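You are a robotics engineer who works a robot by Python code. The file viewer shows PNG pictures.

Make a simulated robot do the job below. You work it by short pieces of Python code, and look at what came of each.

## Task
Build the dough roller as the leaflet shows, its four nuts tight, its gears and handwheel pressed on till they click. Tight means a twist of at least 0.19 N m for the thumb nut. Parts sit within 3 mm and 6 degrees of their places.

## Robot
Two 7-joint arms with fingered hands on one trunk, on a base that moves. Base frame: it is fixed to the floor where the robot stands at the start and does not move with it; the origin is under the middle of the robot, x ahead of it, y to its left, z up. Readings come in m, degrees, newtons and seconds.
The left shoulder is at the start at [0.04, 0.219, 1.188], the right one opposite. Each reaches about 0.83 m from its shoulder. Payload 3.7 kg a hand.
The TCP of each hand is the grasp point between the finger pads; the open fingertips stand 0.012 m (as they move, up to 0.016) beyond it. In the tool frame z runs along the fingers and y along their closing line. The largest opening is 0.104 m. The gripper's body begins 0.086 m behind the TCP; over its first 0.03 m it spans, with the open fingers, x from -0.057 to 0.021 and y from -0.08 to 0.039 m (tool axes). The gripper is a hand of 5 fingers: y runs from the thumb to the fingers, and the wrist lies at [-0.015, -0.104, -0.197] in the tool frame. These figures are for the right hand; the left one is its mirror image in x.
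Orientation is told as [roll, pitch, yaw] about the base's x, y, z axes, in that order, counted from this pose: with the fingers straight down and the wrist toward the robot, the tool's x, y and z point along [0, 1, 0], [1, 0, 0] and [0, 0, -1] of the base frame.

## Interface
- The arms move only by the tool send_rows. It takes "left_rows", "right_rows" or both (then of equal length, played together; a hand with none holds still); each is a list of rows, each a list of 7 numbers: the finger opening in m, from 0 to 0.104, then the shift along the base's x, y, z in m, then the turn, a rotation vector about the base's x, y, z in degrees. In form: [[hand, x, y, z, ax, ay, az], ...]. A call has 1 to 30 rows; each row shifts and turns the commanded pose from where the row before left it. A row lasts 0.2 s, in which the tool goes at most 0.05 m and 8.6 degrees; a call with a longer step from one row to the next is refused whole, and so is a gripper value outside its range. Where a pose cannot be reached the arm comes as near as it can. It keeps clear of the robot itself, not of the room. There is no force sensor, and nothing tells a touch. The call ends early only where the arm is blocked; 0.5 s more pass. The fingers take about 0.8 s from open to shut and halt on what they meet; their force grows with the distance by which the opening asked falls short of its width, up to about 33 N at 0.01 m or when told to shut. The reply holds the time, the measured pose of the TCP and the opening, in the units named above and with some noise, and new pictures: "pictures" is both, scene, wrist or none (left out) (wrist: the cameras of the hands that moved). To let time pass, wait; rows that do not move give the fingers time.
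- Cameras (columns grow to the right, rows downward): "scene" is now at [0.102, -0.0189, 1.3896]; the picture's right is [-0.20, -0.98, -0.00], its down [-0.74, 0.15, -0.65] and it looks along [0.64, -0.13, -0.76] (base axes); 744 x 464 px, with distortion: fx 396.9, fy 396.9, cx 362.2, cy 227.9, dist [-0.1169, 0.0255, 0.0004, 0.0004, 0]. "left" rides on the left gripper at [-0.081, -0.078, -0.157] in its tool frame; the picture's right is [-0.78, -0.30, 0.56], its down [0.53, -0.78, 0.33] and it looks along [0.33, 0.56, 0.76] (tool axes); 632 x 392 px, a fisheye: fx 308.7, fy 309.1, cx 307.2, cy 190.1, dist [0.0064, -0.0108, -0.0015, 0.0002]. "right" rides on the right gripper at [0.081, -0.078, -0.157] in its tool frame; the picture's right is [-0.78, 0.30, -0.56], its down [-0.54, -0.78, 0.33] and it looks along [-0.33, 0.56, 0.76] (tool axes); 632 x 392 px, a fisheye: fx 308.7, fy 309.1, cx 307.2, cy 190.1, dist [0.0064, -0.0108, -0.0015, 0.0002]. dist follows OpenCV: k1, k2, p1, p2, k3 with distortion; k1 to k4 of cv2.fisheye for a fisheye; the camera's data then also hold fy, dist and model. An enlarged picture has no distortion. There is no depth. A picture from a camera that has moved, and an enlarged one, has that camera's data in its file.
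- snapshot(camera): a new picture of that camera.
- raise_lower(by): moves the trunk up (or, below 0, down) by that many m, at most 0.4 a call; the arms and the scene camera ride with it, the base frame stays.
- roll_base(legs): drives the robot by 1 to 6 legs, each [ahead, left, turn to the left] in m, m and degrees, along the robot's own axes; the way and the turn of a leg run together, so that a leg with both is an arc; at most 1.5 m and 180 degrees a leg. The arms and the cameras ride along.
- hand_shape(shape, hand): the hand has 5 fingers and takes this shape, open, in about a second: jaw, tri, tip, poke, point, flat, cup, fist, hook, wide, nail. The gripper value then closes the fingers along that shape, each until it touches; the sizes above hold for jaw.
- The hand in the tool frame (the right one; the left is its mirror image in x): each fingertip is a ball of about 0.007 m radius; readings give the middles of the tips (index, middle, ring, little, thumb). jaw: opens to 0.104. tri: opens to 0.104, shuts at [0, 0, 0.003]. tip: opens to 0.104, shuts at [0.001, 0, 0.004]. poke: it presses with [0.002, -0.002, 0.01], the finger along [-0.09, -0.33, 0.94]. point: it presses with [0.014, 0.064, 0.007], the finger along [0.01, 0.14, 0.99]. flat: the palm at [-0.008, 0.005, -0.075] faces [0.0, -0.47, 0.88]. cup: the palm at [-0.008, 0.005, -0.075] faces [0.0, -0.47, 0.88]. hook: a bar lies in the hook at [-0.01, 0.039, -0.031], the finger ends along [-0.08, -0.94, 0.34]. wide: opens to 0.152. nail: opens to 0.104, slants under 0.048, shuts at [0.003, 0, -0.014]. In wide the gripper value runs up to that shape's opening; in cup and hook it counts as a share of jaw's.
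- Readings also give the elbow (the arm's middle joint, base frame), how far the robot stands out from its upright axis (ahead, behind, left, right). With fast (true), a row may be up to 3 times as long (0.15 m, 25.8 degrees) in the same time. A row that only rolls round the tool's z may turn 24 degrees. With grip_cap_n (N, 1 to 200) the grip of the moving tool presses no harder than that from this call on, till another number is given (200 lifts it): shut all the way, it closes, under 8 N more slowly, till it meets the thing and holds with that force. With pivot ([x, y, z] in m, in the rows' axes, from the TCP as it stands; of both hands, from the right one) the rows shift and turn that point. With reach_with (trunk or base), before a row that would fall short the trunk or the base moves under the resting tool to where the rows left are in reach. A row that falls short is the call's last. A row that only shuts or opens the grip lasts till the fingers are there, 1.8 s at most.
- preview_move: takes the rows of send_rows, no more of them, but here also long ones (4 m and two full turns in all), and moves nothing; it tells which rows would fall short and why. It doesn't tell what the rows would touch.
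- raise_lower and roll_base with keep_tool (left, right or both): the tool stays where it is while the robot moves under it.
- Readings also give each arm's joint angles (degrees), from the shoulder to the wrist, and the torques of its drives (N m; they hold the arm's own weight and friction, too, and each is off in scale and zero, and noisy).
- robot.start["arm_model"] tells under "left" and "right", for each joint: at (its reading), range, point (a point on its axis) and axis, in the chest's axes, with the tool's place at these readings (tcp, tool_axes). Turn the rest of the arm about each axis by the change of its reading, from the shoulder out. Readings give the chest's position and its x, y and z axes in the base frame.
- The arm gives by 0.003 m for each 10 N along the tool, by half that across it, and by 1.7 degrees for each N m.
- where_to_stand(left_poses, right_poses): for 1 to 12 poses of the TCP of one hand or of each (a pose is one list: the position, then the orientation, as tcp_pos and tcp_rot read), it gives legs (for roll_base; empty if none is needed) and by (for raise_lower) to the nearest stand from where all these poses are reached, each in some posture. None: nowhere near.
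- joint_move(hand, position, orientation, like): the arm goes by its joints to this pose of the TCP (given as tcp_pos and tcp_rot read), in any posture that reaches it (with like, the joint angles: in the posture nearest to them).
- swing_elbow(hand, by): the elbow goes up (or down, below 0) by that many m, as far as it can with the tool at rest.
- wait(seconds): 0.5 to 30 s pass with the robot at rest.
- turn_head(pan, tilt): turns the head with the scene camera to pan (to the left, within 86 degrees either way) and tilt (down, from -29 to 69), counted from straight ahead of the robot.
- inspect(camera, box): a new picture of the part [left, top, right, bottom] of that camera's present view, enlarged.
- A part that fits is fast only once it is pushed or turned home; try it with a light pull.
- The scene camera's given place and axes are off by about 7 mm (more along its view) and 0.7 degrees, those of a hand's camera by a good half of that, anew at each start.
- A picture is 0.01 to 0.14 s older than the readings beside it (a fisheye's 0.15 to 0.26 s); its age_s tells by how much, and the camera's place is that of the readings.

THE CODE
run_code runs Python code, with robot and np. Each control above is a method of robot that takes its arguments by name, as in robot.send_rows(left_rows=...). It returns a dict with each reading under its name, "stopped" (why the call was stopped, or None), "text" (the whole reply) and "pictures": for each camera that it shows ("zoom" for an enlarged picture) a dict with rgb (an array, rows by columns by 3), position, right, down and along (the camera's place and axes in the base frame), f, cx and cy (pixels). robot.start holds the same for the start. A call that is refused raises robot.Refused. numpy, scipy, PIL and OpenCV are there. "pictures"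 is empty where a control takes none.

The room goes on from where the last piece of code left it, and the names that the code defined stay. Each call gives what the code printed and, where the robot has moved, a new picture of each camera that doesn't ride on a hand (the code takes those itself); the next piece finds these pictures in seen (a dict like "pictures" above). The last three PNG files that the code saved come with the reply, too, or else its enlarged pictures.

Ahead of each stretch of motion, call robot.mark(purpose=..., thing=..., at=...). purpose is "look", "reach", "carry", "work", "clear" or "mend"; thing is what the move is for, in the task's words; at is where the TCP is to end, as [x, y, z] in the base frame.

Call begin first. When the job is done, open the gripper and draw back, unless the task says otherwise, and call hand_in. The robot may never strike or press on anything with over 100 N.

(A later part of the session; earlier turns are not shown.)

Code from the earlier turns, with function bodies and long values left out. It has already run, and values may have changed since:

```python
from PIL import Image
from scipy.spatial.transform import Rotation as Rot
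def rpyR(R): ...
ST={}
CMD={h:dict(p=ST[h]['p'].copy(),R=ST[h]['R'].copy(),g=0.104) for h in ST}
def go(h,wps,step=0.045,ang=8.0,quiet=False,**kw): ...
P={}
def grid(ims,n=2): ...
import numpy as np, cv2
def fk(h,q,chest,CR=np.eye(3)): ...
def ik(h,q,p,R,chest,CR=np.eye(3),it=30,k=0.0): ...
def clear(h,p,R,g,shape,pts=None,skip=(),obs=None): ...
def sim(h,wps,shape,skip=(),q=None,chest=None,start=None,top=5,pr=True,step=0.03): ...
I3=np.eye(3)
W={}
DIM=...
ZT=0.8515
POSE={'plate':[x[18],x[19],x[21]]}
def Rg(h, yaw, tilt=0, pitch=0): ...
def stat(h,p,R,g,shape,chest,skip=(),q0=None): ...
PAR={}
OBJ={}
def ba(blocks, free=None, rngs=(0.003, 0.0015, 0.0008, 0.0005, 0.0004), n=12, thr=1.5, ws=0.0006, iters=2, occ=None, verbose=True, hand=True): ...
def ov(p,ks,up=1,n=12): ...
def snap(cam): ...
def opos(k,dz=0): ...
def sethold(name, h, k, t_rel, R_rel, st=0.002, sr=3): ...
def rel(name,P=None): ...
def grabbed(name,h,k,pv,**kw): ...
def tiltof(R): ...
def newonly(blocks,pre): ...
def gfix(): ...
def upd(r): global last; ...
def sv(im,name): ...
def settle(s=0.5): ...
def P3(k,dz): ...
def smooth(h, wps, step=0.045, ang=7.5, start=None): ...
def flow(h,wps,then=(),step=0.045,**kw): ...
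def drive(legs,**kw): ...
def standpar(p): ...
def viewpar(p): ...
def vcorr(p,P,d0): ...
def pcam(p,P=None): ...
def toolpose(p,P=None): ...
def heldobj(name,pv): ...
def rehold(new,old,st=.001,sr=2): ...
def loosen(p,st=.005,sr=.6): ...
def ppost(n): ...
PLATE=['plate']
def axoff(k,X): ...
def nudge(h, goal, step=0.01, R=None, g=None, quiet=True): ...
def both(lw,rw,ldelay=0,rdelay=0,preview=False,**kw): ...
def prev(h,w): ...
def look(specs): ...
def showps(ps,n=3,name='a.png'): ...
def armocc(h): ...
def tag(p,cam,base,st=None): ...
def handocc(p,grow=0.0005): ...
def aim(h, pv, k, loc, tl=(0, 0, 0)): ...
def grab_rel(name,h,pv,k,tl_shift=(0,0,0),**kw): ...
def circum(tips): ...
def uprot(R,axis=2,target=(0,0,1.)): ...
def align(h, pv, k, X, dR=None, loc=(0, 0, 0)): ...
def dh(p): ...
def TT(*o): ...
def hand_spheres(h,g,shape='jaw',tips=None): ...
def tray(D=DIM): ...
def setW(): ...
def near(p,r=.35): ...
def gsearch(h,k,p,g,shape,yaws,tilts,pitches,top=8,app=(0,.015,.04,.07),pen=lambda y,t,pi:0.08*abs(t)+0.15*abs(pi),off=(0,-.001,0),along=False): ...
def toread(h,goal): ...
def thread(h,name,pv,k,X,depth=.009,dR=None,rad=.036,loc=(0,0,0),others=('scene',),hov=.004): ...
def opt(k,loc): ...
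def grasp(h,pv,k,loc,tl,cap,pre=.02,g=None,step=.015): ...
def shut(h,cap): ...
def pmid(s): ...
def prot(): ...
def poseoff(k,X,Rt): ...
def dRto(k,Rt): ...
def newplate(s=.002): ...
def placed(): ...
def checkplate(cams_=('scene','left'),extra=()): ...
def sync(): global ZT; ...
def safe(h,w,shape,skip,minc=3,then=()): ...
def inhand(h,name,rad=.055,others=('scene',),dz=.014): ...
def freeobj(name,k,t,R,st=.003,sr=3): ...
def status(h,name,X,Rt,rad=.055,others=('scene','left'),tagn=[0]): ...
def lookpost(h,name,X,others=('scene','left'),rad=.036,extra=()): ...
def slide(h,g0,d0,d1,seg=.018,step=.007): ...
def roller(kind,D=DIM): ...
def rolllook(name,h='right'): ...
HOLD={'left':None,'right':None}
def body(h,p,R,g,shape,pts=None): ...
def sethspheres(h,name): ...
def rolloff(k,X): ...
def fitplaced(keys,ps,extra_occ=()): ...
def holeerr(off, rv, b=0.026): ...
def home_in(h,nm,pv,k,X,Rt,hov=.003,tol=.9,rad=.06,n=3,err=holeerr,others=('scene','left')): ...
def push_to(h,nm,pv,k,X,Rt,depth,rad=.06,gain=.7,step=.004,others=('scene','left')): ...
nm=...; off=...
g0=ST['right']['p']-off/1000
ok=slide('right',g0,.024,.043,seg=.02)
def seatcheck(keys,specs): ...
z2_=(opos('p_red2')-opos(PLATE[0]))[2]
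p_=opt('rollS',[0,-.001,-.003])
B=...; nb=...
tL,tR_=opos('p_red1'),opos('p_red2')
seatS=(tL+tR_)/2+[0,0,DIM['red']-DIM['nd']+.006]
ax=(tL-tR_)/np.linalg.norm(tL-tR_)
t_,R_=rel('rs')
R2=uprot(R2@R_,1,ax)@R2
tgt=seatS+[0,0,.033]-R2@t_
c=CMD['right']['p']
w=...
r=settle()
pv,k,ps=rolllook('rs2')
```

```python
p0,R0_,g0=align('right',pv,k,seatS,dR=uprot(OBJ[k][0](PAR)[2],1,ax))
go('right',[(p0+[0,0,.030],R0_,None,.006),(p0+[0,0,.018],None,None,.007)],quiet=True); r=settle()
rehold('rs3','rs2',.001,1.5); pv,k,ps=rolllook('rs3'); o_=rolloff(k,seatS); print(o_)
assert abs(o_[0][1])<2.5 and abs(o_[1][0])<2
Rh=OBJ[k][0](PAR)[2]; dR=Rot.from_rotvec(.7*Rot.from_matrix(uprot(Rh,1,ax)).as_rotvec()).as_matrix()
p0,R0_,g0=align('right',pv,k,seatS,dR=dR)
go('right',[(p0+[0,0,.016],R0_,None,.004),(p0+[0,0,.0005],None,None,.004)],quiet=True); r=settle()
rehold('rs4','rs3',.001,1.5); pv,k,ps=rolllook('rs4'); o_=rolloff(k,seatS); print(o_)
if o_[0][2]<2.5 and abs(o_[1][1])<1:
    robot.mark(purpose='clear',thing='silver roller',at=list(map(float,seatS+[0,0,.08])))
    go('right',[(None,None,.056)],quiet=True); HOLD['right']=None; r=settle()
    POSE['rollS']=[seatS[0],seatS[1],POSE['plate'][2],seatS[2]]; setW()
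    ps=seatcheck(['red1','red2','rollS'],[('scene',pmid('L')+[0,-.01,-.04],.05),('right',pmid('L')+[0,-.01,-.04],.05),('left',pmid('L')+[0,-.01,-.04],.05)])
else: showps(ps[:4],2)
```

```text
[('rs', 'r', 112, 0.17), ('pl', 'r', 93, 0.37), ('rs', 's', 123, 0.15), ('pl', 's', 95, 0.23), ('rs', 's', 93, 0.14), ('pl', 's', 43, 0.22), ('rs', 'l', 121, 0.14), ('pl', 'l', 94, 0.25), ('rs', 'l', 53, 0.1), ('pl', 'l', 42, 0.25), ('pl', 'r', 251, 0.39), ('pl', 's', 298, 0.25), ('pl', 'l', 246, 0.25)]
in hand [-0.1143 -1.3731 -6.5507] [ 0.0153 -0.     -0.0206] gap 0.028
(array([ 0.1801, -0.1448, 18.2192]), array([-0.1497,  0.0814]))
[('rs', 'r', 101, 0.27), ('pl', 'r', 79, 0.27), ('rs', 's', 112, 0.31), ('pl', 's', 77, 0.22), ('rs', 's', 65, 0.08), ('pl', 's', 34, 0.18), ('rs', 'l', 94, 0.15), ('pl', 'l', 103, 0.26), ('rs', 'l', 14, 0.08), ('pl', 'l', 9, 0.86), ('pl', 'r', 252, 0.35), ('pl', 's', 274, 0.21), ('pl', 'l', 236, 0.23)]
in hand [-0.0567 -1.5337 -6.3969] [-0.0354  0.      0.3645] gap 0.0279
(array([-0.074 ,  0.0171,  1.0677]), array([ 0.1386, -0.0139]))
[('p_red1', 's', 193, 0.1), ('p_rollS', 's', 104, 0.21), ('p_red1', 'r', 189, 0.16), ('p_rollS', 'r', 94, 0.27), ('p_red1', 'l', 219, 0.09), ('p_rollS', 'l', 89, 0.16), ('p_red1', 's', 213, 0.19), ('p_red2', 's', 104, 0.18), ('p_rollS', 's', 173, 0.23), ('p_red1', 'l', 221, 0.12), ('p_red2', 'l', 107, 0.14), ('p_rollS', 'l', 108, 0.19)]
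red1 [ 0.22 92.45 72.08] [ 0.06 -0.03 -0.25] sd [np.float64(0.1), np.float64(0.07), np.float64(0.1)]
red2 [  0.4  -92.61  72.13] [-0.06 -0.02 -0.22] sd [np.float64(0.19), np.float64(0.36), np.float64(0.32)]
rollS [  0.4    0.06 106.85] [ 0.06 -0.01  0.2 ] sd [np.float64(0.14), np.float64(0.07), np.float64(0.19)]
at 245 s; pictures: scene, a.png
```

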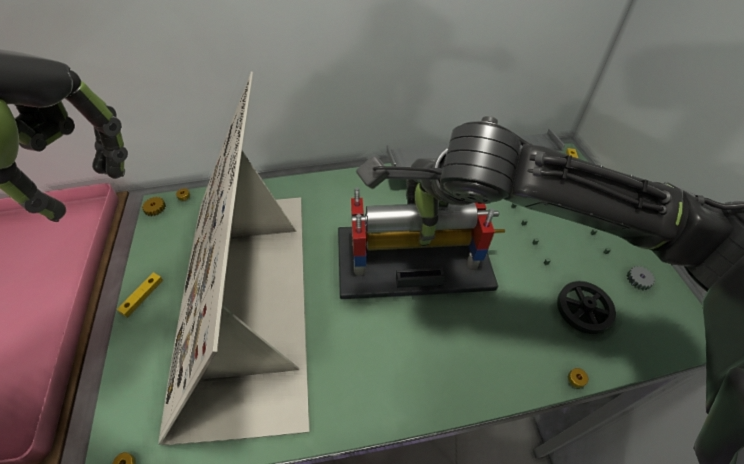

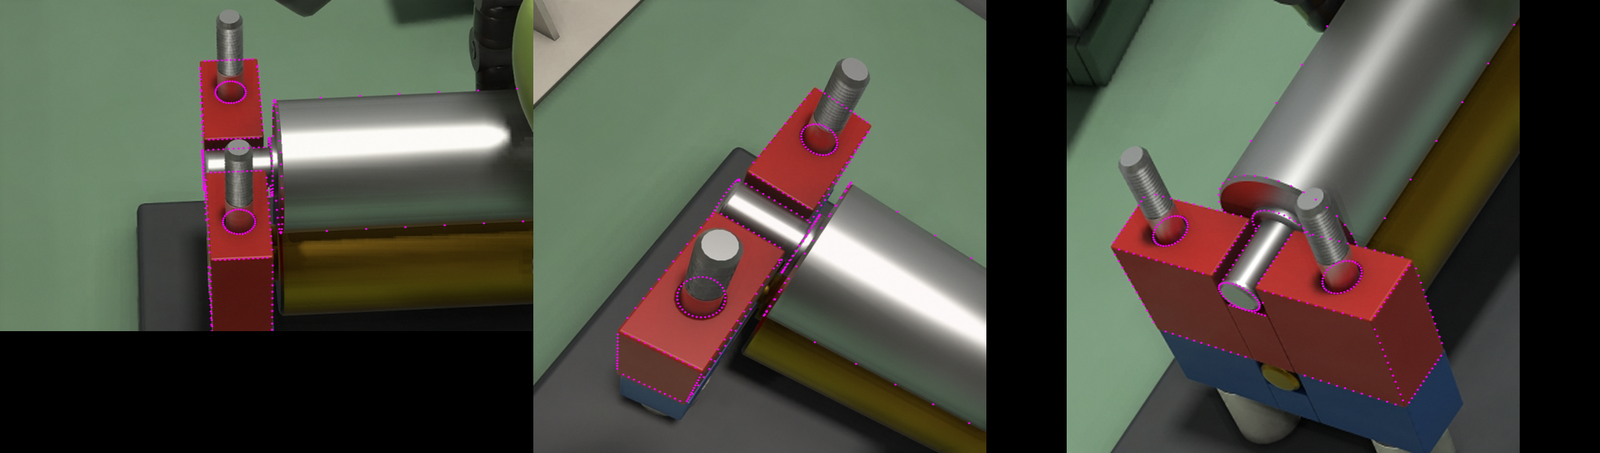

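```python
import inspect as _I, types
names=[k for k,v in globals().items() if isinstance(v,types.FunctionType)]
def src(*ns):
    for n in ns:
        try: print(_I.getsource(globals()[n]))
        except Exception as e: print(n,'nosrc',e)
print(names)
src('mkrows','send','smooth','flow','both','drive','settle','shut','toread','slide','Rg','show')
```

```text
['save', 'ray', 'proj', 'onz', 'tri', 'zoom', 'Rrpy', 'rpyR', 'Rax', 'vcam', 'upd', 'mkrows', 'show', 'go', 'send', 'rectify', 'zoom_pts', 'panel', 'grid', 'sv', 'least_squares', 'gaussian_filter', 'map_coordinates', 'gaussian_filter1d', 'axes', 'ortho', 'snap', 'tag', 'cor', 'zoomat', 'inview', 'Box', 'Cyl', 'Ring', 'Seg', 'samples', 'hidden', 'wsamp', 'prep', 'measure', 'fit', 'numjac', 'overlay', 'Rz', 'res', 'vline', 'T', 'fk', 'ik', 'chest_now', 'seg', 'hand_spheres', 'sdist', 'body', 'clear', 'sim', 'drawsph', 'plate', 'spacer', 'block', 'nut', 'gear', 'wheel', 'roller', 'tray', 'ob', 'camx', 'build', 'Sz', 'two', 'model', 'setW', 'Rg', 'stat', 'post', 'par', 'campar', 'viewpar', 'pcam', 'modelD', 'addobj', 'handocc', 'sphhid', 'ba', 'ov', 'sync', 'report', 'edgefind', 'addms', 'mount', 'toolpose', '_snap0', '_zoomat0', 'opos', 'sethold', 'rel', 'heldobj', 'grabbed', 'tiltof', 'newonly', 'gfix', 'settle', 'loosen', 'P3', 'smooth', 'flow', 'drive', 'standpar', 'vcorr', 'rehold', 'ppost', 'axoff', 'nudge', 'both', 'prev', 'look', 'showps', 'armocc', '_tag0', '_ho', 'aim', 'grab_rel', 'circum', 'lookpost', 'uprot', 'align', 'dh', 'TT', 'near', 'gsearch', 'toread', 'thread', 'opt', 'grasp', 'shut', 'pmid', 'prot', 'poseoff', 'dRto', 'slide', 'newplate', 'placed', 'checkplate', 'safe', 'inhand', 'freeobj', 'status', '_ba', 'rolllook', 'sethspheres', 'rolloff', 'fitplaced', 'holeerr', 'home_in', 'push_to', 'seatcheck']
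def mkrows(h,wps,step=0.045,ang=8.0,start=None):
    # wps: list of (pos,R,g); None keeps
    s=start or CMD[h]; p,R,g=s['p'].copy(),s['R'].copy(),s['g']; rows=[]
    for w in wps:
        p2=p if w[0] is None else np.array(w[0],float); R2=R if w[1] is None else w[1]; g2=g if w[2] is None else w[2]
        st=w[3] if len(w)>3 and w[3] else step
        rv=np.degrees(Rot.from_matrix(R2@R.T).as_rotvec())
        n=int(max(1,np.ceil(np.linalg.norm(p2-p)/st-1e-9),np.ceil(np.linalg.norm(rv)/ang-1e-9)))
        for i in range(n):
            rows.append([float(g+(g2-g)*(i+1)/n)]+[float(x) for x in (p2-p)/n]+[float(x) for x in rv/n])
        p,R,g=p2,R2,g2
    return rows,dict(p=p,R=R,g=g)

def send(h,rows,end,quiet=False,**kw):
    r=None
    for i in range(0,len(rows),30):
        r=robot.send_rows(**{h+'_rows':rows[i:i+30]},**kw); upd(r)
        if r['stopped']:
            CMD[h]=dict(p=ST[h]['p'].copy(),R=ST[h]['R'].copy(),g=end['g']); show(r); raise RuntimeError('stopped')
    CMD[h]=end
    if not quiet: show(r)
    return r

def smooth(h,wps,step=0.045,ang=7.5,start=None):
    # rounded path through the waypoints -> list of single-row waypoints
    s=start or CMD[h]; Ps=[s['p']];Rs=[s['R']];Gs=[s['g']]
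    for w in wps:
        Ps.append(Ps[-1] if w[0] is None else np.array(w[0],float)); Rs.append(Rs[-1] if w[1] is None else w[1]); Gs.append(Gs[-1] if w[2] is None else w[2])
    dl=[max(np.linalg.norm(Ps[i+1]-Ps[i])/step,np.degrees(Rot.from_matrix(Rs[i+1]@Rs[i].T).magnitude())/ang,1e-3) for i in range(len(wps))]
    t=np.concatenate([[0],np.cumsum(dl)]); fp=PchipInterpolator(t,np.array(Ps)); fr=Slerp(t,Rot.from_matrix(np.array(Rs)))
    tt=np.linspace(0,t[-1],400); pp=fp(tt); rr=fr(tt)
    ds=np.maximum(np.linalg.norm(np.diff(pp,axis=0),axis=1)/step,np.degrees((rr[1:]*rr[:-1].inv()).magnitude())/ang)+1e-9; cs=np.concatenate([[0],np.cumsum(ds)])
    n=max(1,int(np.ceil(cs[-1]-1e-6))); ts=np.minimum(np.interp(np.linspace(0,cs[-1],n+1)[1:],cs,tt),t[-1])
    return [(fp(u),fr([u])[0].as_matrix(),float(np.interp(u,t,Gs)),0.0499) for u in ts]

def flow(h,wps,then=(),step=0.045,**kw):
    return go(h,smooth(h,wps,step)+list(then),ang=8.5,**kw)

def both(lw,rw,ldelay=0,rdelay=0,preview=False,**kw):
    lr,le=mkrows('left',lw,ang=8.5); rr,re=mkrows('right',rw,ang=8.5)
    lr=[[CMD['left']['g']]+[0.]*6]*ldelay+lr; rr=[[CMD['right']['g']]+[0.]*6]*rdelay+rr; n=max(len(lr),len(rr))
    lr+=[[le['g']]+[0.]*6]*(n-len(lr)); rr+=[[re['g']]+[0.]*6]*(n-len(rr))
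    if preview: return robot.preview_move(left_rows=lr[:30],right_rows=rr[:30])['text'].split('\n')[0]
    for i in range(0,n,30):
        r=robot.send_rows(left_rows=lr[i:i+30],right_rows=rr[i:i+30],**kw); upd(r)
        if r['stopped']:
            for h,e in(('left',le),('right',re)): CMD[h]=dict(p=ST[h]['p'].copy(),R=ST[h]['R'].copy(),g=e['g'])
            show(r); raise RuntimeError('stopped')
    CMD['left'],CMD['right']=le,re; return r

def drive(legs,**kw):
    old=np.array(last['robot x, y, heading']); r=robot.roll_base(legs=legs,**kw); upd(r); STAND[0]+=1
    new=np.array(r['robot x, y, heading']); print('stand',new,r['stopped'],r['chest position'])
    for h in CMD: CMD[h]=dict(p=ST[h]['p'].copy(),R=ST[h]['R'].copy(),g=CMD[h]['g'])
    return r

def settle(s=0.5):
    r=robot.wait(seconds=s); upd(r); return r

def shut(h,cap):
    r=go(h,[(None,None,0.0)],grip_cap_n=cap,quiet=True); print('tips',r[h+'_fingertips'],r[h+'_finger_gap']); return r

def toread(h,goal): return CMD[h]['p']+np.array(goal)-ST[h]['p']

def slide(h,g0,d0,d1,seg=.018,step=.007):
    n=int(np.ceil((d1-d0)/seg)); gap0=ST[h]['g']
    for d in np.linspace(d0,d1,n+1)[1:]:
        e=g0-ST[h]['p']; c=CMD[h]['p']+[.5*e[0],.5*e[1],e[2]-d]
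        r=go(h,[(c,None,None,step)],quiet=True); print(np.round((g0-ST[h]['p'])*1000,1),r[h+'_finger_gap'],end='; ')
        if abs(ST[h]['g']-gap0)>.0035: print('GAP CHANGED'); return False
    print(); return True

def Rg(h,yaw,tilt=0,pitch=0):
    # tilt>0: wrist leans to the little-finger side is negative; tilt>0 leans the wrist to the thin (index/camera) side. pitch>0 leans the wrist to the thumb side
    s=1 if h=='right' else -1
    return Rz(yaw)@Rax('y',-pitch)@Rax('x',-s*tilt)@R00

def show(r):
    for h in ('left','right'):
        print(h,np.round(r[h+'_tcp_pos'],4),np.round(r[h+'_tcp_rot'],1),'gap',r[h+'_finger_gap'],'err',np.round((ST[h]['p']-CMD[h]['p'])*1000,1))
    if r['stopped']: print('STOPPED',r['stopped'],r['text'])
at 245 s; pictures: none, as the robot has not moved
```

```python
print(type(P), list(P.keys()) if isinstance(P,dict) else None)
s=snap('scene'); l=snap('left'); r_=snap('right')
sv(np.asarray(Image.fromarray(s['rgb']).resize((1488,928),Image.LANCZOS)),'a.png')
sv(grid([l,r_],2),'b.png')
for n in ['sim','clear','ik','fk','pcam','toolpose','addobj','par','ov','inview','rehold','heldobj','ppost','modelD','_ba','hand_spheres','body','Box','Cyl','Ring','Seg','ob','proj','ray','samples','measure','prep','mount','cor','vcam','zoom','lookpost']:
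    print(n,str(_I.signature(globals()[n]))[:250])
print(last.keys())
```

```text
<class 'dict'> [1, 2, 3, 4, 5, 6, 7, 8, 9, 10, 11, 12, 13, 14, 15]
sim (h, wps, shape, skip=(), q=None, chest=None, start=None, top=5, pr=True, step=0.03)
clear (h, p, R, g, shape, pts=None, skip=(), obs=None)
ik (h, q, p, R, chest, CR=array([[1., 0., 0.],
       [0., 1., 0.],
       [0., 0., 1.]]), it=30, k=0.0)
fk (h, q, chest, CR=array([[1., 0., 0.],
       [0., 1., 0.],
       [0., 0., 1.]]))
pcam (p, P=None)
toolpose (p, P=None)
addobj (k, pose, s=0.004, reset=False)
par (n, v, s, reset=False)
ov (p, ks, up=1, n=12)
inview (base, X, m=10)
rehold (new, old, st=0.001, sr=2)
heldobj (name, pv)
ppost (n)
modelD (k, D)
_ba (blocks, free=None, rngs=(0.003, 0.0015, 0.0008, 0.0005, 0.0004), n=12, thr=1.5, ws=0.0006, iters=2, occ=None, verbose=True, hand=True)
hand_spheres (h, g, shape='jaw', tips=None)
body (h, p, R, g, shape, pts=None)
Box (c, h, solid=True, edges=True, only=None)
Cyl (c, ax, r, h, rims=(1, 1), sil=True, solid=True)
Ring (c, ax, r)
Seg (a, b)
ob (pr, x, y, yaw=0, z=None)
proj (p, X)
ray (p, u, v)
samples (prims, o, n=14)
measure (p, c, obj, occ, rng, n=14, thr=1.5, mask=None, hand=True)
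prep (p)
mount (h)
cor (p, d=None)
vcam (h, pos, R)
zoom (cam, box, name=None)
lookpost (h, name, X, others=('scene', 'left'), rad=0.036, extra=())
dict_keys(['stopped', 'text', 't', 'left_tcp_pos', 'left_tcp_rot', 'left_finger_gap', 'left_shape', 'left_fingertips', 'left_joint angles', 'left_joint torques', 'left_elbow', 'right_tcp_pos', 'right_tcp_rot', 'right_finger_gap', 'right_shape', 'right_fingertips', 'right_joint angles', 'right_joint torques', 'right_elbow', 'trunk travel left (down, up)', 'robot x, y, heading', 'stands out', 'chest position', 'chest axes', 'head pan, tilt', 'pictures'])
at 245 s; pictures: a.png, b.png
```

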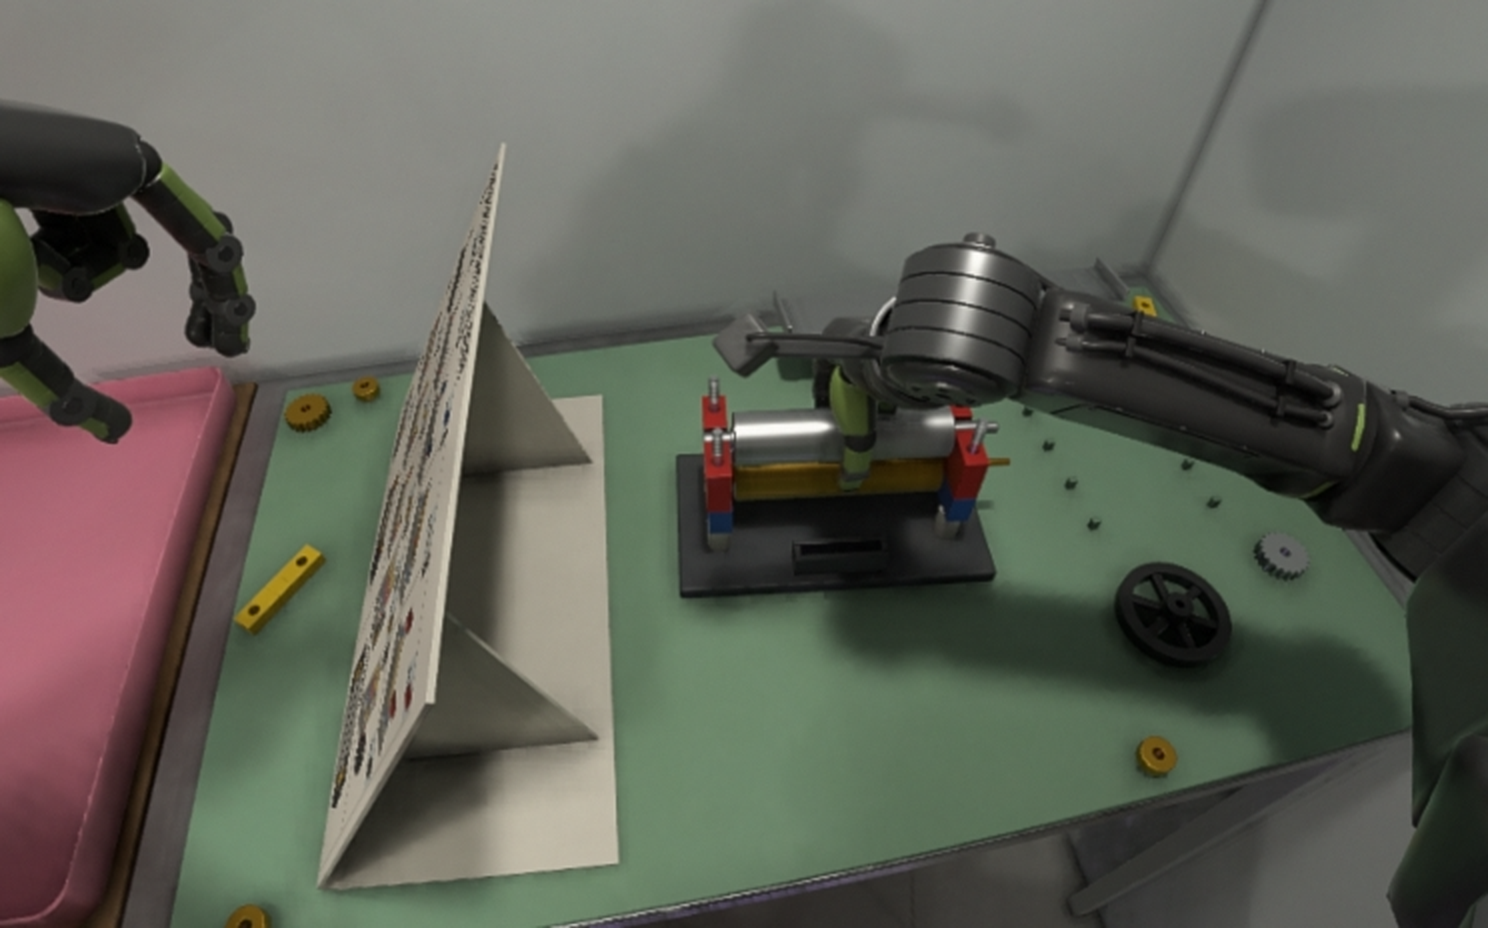

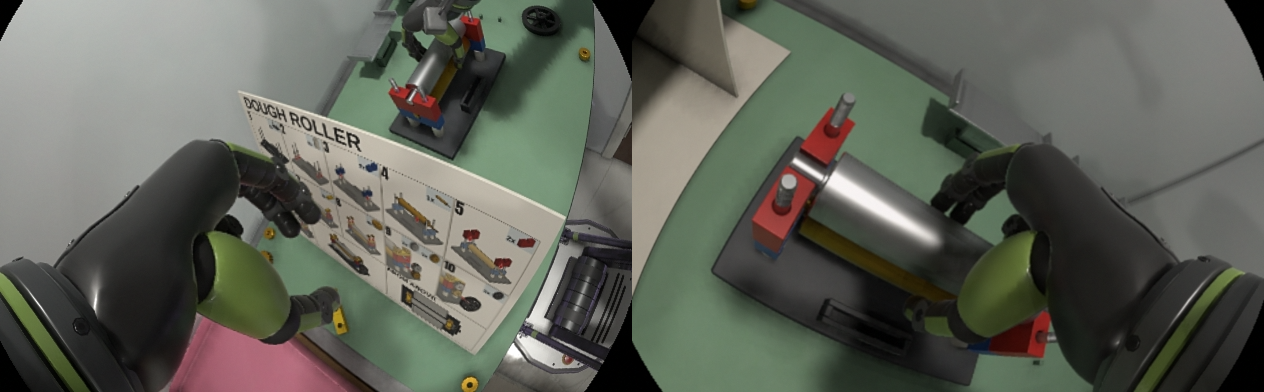

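```python
print({k:(np.asarray(v).shape if not isinstance(v,dict) else list(v.keys())) for k,v in P.items()})
def up(im,w):
    im=Image.fromarray(np.asarray(im).astype('uint8')); return np.asarray(im.resize((w,int(im.size[1]*w/im.size[0])),Image.LANCZOS))
sv(grid([up(P[i],780) for i in (7,8,9,10)],2),'a.png')
sv(grid([up(P[i],780) for i in (11,12,13,14,15)],2),'b.png')
```

```text
{1: (570, 520, 3), 2: (570, 520, 3), 3: (570, 520, 3), 4: (570, 520, 3), 5: (570, 520, 3), 6: (570, 520, 3), 7: (570, 520, 3), 8: (570, 520, 3), 9: (570, 520, 3), 10: (570, 520, 3), 11: (570, 520, 3), 12: (570, 520, 3), 13: (570, 520, 3), 14: (570, 520, 3), 15: (570, 520, 3)}
at 245 s; pictures: a.png, b.png
```

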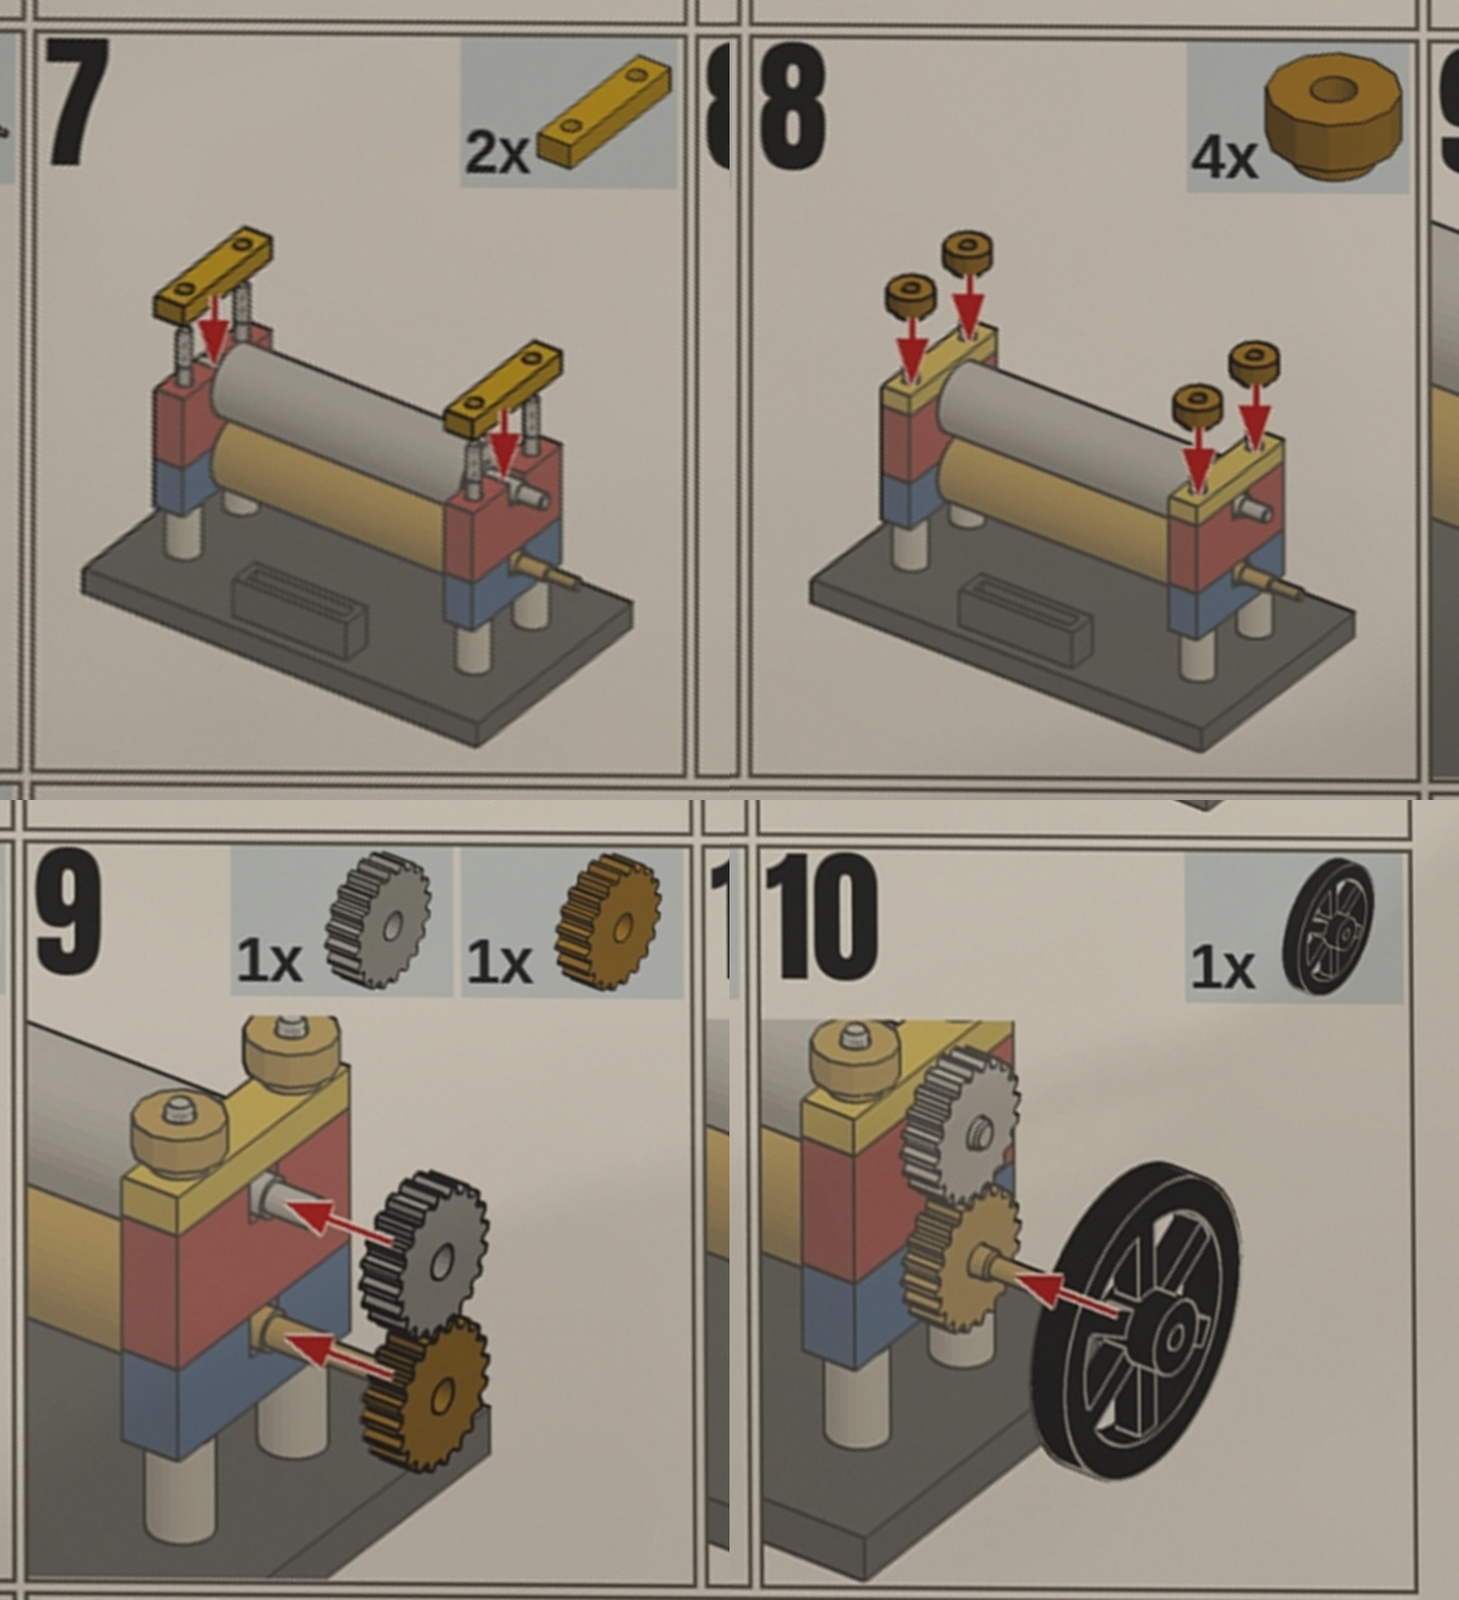

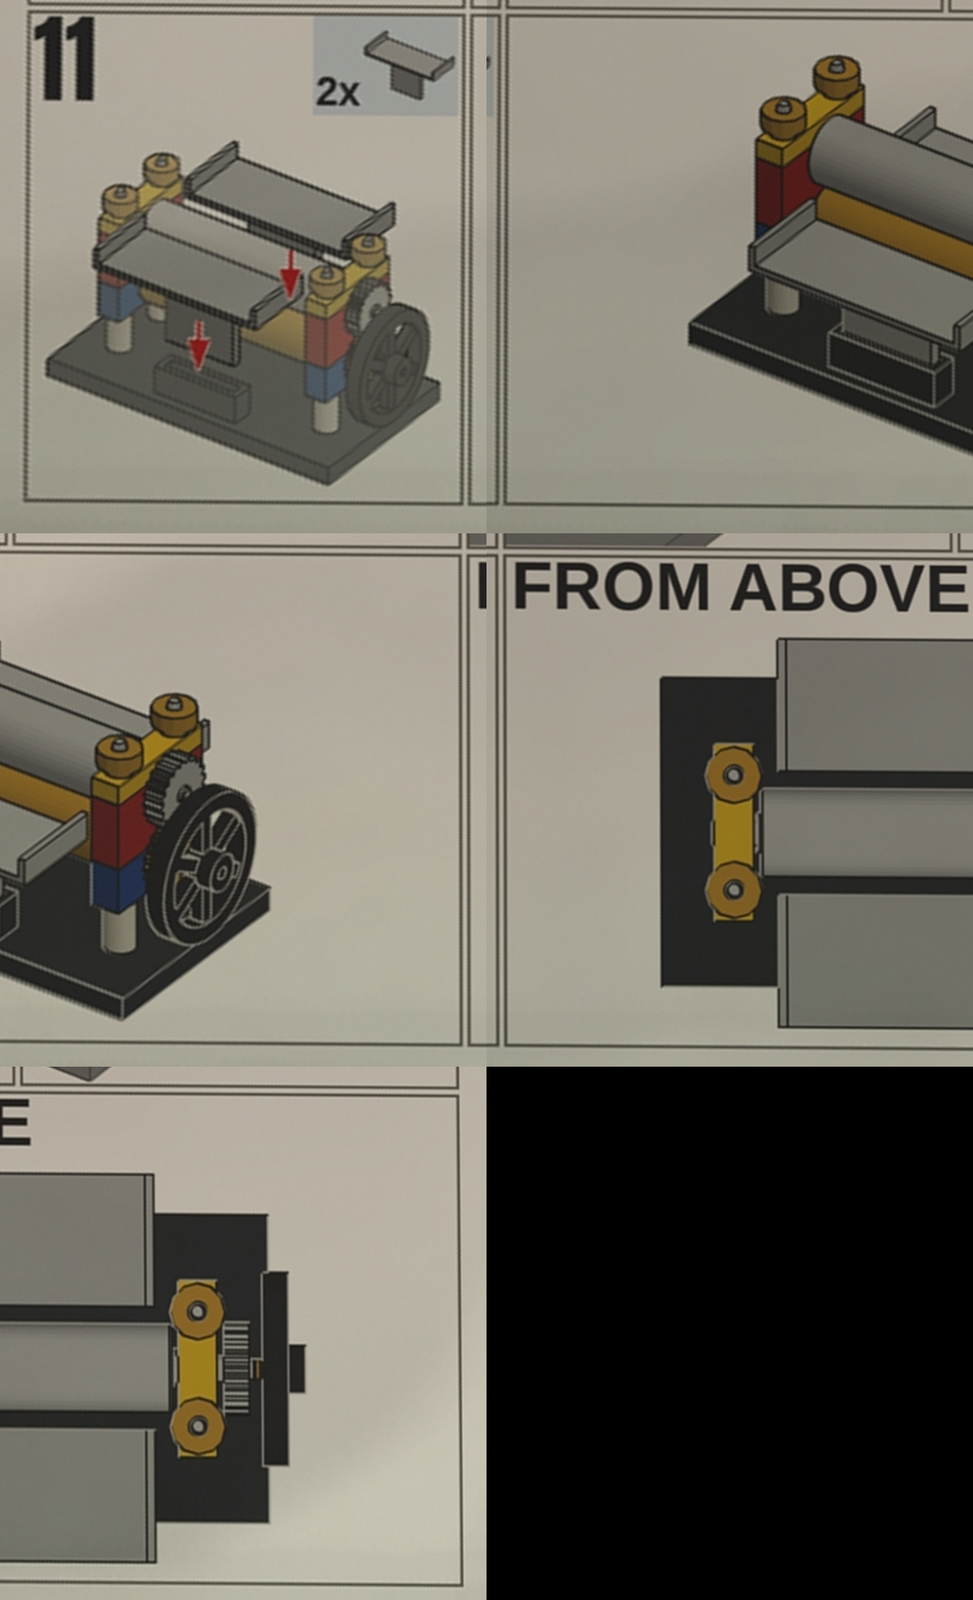

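```python
print(last['stands out'],last['trunk travel left (down, up)'],last['chest position'])
print(robot.start['arm_model']['right'])
print(list(W.keys()))
print(last['right_joint angles'],last['left_joint angles'])
print(last['right_fingertips'],last['left_fingertips'])
print(np.round(hand_spheres('right',0.024,'tri'),3))
```

```text
[0.542, 0.325, 0.552, 0.518] [-0.426, 0.046] [0.1528, 0.0205, 1.1896]
{'at': [71.22, 120.74, -47.7, 135.3, 102.11, -66.2, 22.13], 'range': [[-66.0, 170.0], [-23.0, 147.0], [-147.0, 147.0], [2.0, 144.0], [-164.0, 164.0], [-115.0, 115.0], [-172.0, 172.0]], 'point': [[0.0395, -0.1483, 0.0009], [0.0395, -0.2168, 0.001], [-0.0066, -0.2985, 0.0168], [-0.0977, -0.4968, 0.0624], [-0.0067, -0.4819, 0.0884], [0.1764, -0.4132, 0.1256], [0.2096, -0.4133, 0.0817]], 'axis': [[0.0, -1.0, 0.002], [-0.3215, -0.0019, -0.9469], [-0.484, -0.8591, 0.166], [-0.3099, 0.3458, 0.8857], [0.9197, 0.3453, 0.187], [0.3008, -0.9256, 0.2297], [0.6021, -0.0024, -0.7984]], 'slides': [False, False, False, False, False, False, False], 'tcp': [0.281, -0.3988, -0.0716], 'tool_axes': [[-0.0001, 1.0, -0.0031], [1.0, 0.0001, 0.0004], [0.0004, -0.0031, -1.0]]}
['table', 'backwall', 'rightwall', 'pink', 'board', 'plate', 'blue1', 'blue2', 'red1', 'red2', 'yelR', 'yelL', 'spL', 'spF', 'spR', 'spM', 'nutNR', 'nutNL', 'nutFL', 'gearG', 'gearS', 'wheel', 'nutB', 'rollG', 'rollS', 'tray1', 'tray2', 'gusset']
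[64.7, 49.2, -67.0, 122.1, 42.4, -89.9, 73.0] [123.2, 60.8, -83.6, 124.4, 103.8, -77.7, 34.1]
[[0.0091, 0.0354, 0.0047], [-0.0082, 0.034, 0.0037], [-0.0251, -0.0066, -0.0565], [-0.0371, -0.0081, -0.0625], [0.0005, -0.037, 0.0025]] [[-0.0089, 0.0275, 0.0041], [0.0088, 0.0264, 0.0038], [0.0246, -0.0069, -0.0551], [0.036, -0.0075, -0.0622], [0.0008, -0.0281, 0.0032]]
Traceback (most recent call last):
  File "code107", line 7, in <module>
    print(np.round(hand_spheres('right',0.024,'tri'),3))
          ~~~~~~~~^^^^^^^^^^^^^^^^^^^^^^^^^^^^^^^^^^^^^
ValueError: setting an array element with a sequence. The requested array has an inhomogeneous shape after 2 dimensions. The detected shape was (2, 56) + inhomogeneous part.
at 245 s; pictures: none, as the robot has not moved
```

```python
hs=hand_spheres('right',0.024,'tri')
for a,b in zip(*hs): print(np.round(a,3),b) if not isinstance(a,str) else print(a,np.round(b,3))
ch=last['chest position']
for h,p,yaws in (('left',opt('yelL',[0,0,.005]),(51.1,-38.9,-128.9)),('left',pmid('L')-[0,0,.027],(82.5,-7.5,-97.5)),('left',pmid('R')-[0,0,.027],(82.5,-7.5,-97.5)),('right',pmid('L')-[0,0,.027],(82.5,-7.5,-97.5)),('right',pmid('R')-[0,0,.027],(82.5,-7.5,-97.5))):
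    for y in yaws:
        q,e,cl,pts=stat(h,p,Rg(h,y),.03 if abs(y)>45 else .095,'tri',ch,skip=('yelL','table'))
        print(h,p.round(3),y,np.round(q),np.round(e,4),cl[:3])
```

```text
[ 0.012  0.034 -0.075  0.01 ] index
[ 0.012  0.035 -0.06   0.01 ] index
[ 0.011  0.036 -0.045  0.009] index
[ 0.01   0.037 -0.03   0.008] index
[ 0.01   0.034 -0.017  0.008] index
[ 0.009  0.03  -0.005  0.008] index
[0.009 0.02  0.005 0.007] indextip
[-0.009  0.034 -0.075  0.01 ] middle
[-0.009  0.039 -0.06   0.01 ] middle
[-0.009  0.044 -0.045  0.009] middle
[-0.009  0.049 -0.03   0.008] middle
[-0.009  0.041 -0.017  0.008] middle
[-0.009  0.033 -0.005  0.008] middle
[-0.009  0.02   0.005  0.007] middletip
[-0.029  0.034 -0.075  0.01 ] ring
[-0.029  0.029 -0.061  0.01 ] ring
[-0.028  0.023 -0.047  0.009] ring
[-0.028  0.018 -0.033  0.008] ring
[-0.027  0.006 -0.036  0.008] ring
[-0.026 -0.005 -0.038  0.008] ring
[-0.024 -0.007 -0.056  0.007] ringtip
[-0.047  0.03  -0.081  0.01 ] little
[-0.046  0.026 -0.068  0.01 ] little
[-0.045  0.022 -0.055  0.009] little
[-0.045  0.018 -0.042  0.008] little
[-0.043  0.006 -0.044  0.008] little
[-0.042 -0.005 -0.046  0.008] little
[-0.039 -0.007 -0.056  0.007] littletip
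[ 0.    -0.028 -0.095  0.019] thumb
[ 0.    -0.03  -0.081  0.017] thumb
[ 0.    -0.031 -0.066  0.016] thumb
[ 0.    -0.033 -0.052  0.014] thumb
[ 0.    -0.032 -0.039  0.01 ] thumb
[ 0.    -0.03  -0.025  0.009] thumb
[ 0.    -0.029 -0.012  0.008] thumb
[ 0.    -0.019  0.004  0.008] thumbtip
[ 0.006  0.027 -0.084  0.017] palm
[ 0.004  0.01  -0.093  0.018] palm
[ 0.002 -0.007 -0.102  0.02 ] palm
[-0.    -0.023 -0.111  0.021] palm
[-0.002 -0.04  -0.12   0.022] palm
[-0.017  0.027 -0.084  0.017] palm
[-0.017  0.01  -0.093  0.018] palm
[-0.017 -0.007 -0.102  0.02 ] palm
[-0.016 -0.023 -0.111  0.021] palm
[-0.016 -0.04  -0.12   0.022] palm
[-0.04   0.027 -0.084  0.017] palm
[-0.038  0.01  -0.093  0.018] palm
[-0.035 -0.007 -0.102  0.02 ] palm
[-0.032 -0.023 -0.111  0.021] palm
[-0.03  -0.04  -0.12   0.022] palm
[-0.015 -0.062 -0.142  0.04 ] flange
[-0.015 -0.083 -0.169  0.042] flange
[-0.015 -0.104 -0.197  0.045] flange
[ 0.086 -0.086 -0.168  0.026] camera
[ 0.045 -0.09  -0.175  0.015] camera
left [0.635 0.291 0.861] 51.1 [  86.   46. -111.  109.   47.  -88.  123.] 0.0 [(16, 'board', 'camera'), (36, 'pink', 'middle'), (40, 'gusset', 'thumb')]
left [0.635 0.291 0.861] -38.9 [  84.   66. -107.  102.   82.  -32.   -0.] 0.0001 [(23, 'board', 'index'), (23, 'gusset', 'index'), (44, 'pink', 'thumb')]
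left [0.635 0.291 0.861] -128.9 [  78.   41.  -94.   59.  123.  -90. -115.] 0.0001 [(29, 'board', 'middle'), (29, 'gusset', 'middle'), (49, 'pink', 'thumb')]
left [ 0.637 -0.067  0.974] 82.5 [  93.  -23. -100.   45.   80. -115.  146.] 0.0066 [(-17, 'rollS', 'thumbtip'), (2, 'plate', 'ring'), (7, 'red1', 'middletip')]
left [ 0.637 -0.067  0.974] -7.5 [ 100.    4. -105.   95.   61.  -73.   91.] 0.0001 [(7, 'red1', 'thumbtip'), (16, 'plate', 'thumb'), (28, 'board', 'forearm')]
left [ 0.637 -0.067  0.974] -97.5 [ 87.  11. -89.  72. 111. -61. -43.] 0.0 [(-16, 'rollS', 'middletip'), (0, 'board', 'forearm'), (2, 'plate', 'ring')]
left [ 0.613 -0.25   0.974] 82.5 [  91.  -23.  -93.   44.   79. -109.  162.] 0.171 [(-16, 'rollS', 'indextip'), (2, 'plate', 'ring'), (4, 'board', 'upper')]
left [ 0.613 -0.25   0.974] -7.5 [ 91. -23. -96.  60.  58. -79.  86.] 0.0514 [(1, 'board', 'upper'), (7, 'red2', 'thumbtip'), (16, 'plate', 'thumb')]
left [ 0.613 -0.25   0.974] -97.5 [ 87. -23. -90.  37. 113. -60. -44.] 0.0045 [(-17, 'rollS', 'thumbtip'), (-13, 'board', 'upper'), (2, 'plate', 'ring')]
right [ 0.637 -0.067  0.974] 82.5 [ 73.  39. -69.  94.  97. -69. -34.] 0.0 [(-17, 'rollS', 'thumbtip'), (2, 'plate', 'ring'), (7, 'red1', 'indextip')]
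right [ 0.637 -0.067  0.974] -7.5 [  70.   31.  -70.  115.   40. -100.   78.] 0.0 [(7, 'red1', 'thumbtip'), (15, 'board', 'camera'), (16, 'plate', 'thumb')]
right [ 0.637 -0.067  0.974] -97.5 [  97.    8. -103.   77.   90. -115.  164.] 0.0 [(-16, 'rollS', 'indextip'), (2, 'plate', 'ring'), (7, 'board', 'flange')]
right [ 0.613 -0.25   0.974] 82.5 [ 67.  63. -63.  92. 111. -76. -57.] 0.0001 [(-16, 'rollS', 'middletip'), (2, 'plate', 'ring'), (7, 'red2', 'indextip')]
right [ 0.613 -0.25   0.974] -7.5 [ 63.  66. -63. 124.  50. -81.  63.] 0.0 [(7, 'red2', 'thumbtip'), (16, 'plate', 'thumb'), (29, 'rollS', 'indextip')]
right [ 0.613 -0.25   0.974] -97.5 [  97.   40. -103.  100.   79. -115.  155.] 0.0 [(-17, 'rollS', 'thumbtip'), (2, 'plate', 'ring'), (7, 'red2', 'indextip')]
at 245 s; pictures: none, as the robot has not moved
```

```python
z=robot.inspect(camera='left',box=[432,150,632,392])['pictures']['zoom']; sv(z,'a.png')
print(robot.start['stands out'], robot.start['right_tcp_pos'])
for x in (0.1465,0.19,0.22):
  for tilt in (10,20,30):
    p=opt('yelR',[0,0,.013]); R=Rg('right',-20.5,tilt)
    q,e,cl,pts=stat('right',p,R,.1,'tri',[x+.006,0.02,1.189],skip=('yelR','table'))
    print(x,tilt,np.round(q),round(e,4),cl[:3],np.round(pts[3],3))
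r=robot.where_to_stand(right_poses=[list(opt('yelR',[0,0,.013]))+list(rpyR(Rg('right',-20.5,20)))])
print(r['text'][:600])
```

```text
[0.433, 0.327, 0.309, 0.574] [0.2813, -0.4026, 1.1141]
0.1465 10 [ 75.  32. -73.   2.  78. -40. -12.] 0.0162 [(17, 'rightwall', 'little'), (27, 'tray2', 'thumb'), (36, 'backwall', 'index')] [ 0.465 -0.347  1.125]
0.1465 20 [ 75.  28. -79.   2.  67. -39.  -3.] 0.0102 [(13, 'tray2', 'thumb'), (27, 'rightwall', 'little'), (36, 'backwall', 'middle')] [ 0.472 -0.33   1.122]
0.1465 30 [ 75.  26. -82.   2.  53. -39.   6.] 0.0083 [(0, 'tray2', 'thumb'), (31, 'rightwall', 'middletip'), (34, 'backwall', 'middle')] [ 0.477 -0.316  1.115]
0.19 10 [ 66.  51. -66.  40.  59. -47.  12.] 0.0 [(17, 'rightwall', 'little'), (27, 'tray2', 'thumb'), (36, 'backwall', 'index')] [ 0.435 -0.431  1.111]
0.19 20 [ 67.  49. -69.  43.  47. -50.  19.] 0.0001 [(13, 'tray2', 'thumb'), (27, 'rightwall', 'little'), (36, 'backwall', 'middle')] [ 0.441 -0.426  1.109]
0.19 30 [ 67.  47. -73.  44.  36. -54.  25.] 0.0 [(0, 'tray2', 'thumb'), (31, 'rightwall', 'middletip'), (34, 'backwall', 'middle')] [ 0.45  -0.415  1.106]
0.22 10 [ 62.  59. -66.  53.  58. -48.  19.] 0.0 [(17, 'rightwall', 'little'), (27, 'tray2', 'thumb'), (36, 'backwall', 'index')] [ 0.428 -0.459  1.114]
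0.22 20 [ 63.  57. -69.  56.  45. -53.  26.] 0.0001 [(13, 'tray2', 'thumb'), (27, 'rightwall', 'little'), (36, 'backwall', 'middle')] [ 0.437 -0.453  1.112]
0.22 30 [ 64.  54. -73.  57.  35. -58.  30.] 0.0001 [(0, 'tray2', 'thumb'), (31, 'rightwall', 'middletip'), (34, 'backwall', 'middle')] [ 0.448 -0.444  1.109]
legs: [[0.075, -0.075, 0.0], [0.0, 0.0, 15.0]]
by: 0.0
at 245 s; pictures: scene, a.png
```

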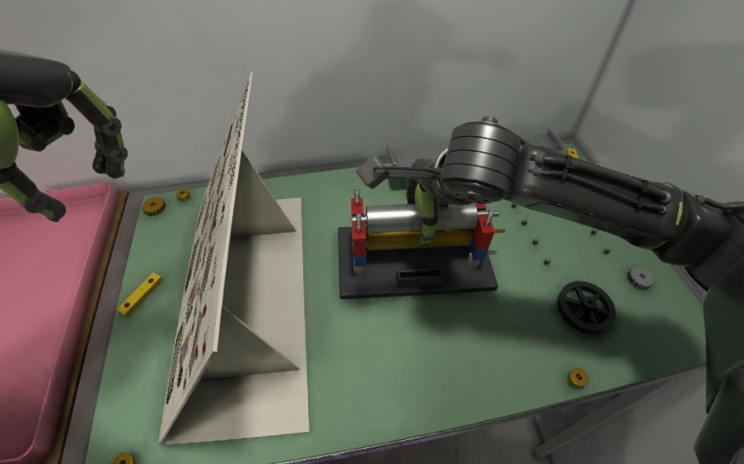

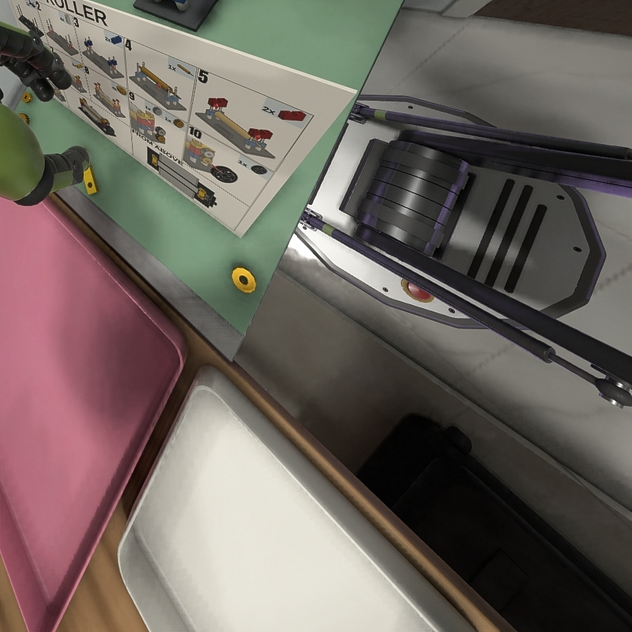

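```python
def yawrange(h,p,ch,y0,q0=None,tilt=0,pitch=0,g=.035,shape='tri',mg=4,skip=('plate','red1','red2','rollS','yelL','yelR','table'),minc=8,CR=I3):
    rg=np.array(robot.start['arm_model'][h]['range']); ch=np.array(ch,float)
    q0=last[h+'_joint angles'] if q0 is None else q0
    qs,e=ik(h,q0,p,Rg(h,y0,tilt,pitch),ch,CR,it=80); out=[]
    for s in(-1,1):
        q=qs; y=y0; why=''
        while abs(y-y0)<260:
            R=Rg(h,y+5*s,tilt,pitch); q2,e=ik(h,q,p,R,ch,CR,it=30)
            cl=clear(h,p,R,g,shape,fk(h,q2,ch,CR)[2],skip)[0]
            m=np.minimum(q2-rg[:,0],rg[:,1]-q2)
            if e>.001: why='reach'; break
            if m.min()<mg or q2[3]<20: why=f'j{m.argmin()}'; break
            if cl[0]<minc: why=str(cl); break
            q=q2;y+=5*s
        out.append((y,why))
    return out
for st in ((.15,.02),(.205,.02),(.205,-.04),(.25,-.04)):
    print(st)
    for n in('NL','FL','NR','FR'):
        p=ppost(n)-[0,0,.012]
        print('  ',n,'R',yawrange('right',p,[st[0],st[1],1.189],20),'L',yawrange('left',p,[st[0],st[1],1.189],-20) if n[1]=='L' else '')
```

```text
(0.15, 0.02)
   NL R [(-20, 'j5'), (160, 'j5')] L [(-120, "(7, 'board', 'camera')"), (70, 'j1')]
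   FL R [(-30, 'j5'), (145, 'j5')] L [(-130, 'j1'), (55, 'j1')]
   NR R [(-40, 'j5'), (140, 'j5')] L 
   FR R [(-45, 'j5'), (130, 'j5')] L 
(0.205, 0.02)
   NL R [(-10, 'j5'), (170, 'j5')] L [(-120, "(7, 'board', 'camera')"), (75, 'j5')]
   FL R [(-20, 'j5'), (160, 'j5')] L [(-135, "(7, 'board', 'camera')"), (65, 'j1')]
   NR R [(5, 'j3'), (145, 'j5')] L 
   FR R [(-40, 'j5'), (140, 'j5')] L 
(0.205, -0.04)
   NL R [(-5, 'j5'), (175, 'j5')] L [(-120, "(7, 'board', 'camera')"), (80, 'j6')]
   FL R [(-15, 'j5'), (160, 'j5')] L [(-135, "(7, 'board', 'camera')"), (75, 'j5')]
   NR R [(15, 'j3'), (155, 'j5')] L 
   FR R [(-30, 'j5'), (150, 'j5')] L 
(0.25, -0.04)
   NL R [(5, 'j5'), (185, 'j5')] L [(-120, "(7, 'board', 'camera')"), (65, 'j6')]
   FL R [(-5, 'j5'), (170, 'j5')] L [(-135, "(7, 'board', 'camera')"), (80, 'j6')]
   NR R [(20, 'reach'), (20, 'reach')] L 
   FR R [(5, 'j3'), (155, 'j5')] L
at 245 s; pictures: none, as the robot has not moved
```

```python
HOLD['right']=None; HOLD['left']=None
pr=CMD['right']['p']
rw=smooth('right',[(pr+[0,0,.085],None,None),([.63,-.24,1.075],Rg('right',-12,4),.07),([.70,-.53,1.03],Rg('right',-20.5,14),.1)])
lw=smooth('left',[([.55,.27,1.13],Rg('left',-38.9),.07),([.58,.295,1.0],None,.1)])
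o=sim('right',rw,'tri',skip=('rollS','rollG')); o=sim('left',lw,'tri')
print(both(lw,rw,preview=True))
try: print(np.round([np.array(a) for a in hand_spheres('right',0.08,'tip')[0]],3)[:30])
except Exception as e: print(e)
```

```text
right n 22 ikerr 0.000 q [ 75.  68. -62.  78.  53. -75.  24.] elbow [ 0.33 -0.48  1.16] [(36, 'plate', 'little', 0), (52, 'red2', 'little', 0), (62, 'rightwall', 'little', 21), (69, 'red1', 'indextip', 0), (78, 'blue2', 'middletip', 0)]
left n 12 ikerr 0.000 q [ 99.  79. -98. 120.  90. -53.   3.] elbow [0.27 0.55 1.2 ] [(87, 'board', 'indextip', 11), (100, 'pink', 'thumbtip', 11), (121, 'yelL', 'middletip', 11), (129, 'gusset', 'indextip', 0), (132, 'table', 'indextip', 11)]
every row is in reach
[[ 0.012  0.034 -0.075  0.01 ]
 [ 0.01   0.04  -0.06   0.01 ]
 [ 0.008  0.046 -0.045  0.009]
 [ 0.007  0.052 -0.03   0.008]
 [ 0.004  0.053 -0.017  0.008]
 [ 0.001  0.054 -0.005  0.008]
 [ 0.001  0.048  0.005  0.007]
 [-0.009  0.034 -0.075  0.01 ]
 [-0.009  0.029 -0.061  0.01 ]
 [-0.009  0.023 -0.047  0.009]
 [-0.009  0.018 -0.033  0.008]
 [-0.008  0.006 -0.036  0.008]
 [-0.008 -0.005 -0.038  0.008]
 [-0.007 -0.007 -0.056  0.007]
 [-0.029  0.034 -0.075  0.01 ]
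 [-0.029  0.029 -0.061  0.01 ]
 [-0.028  0.023 -0.047  0.009]
 [-0.028  0.018 -0.033  0.008]
 [-0.027  0.006 -0.036  0.008]
 [-0.026 -0.005 -0.038  0.008]
 [-0.024 -0.007 -0.056  0.007]
 [-0.047  0.03  -0.081  0.01 ]
 [-0.046  0.026 -0.068  0.01 ]
 [-0.045  0.022 -0.055  0.009]
 [-0.045  0.018 -0.042  0.008]
 [-0.043  0.006 -0.044  0.008]
 [-0.042 -0.005 -0.046  0.008]
 [-0.039 -0.007 -0.056  0.007]
 [ 0.    -0.028 -0.095  0.019]
 [ 0.    -0.034 -0.081  0.017]]
at 245 s; pictures: scene
```

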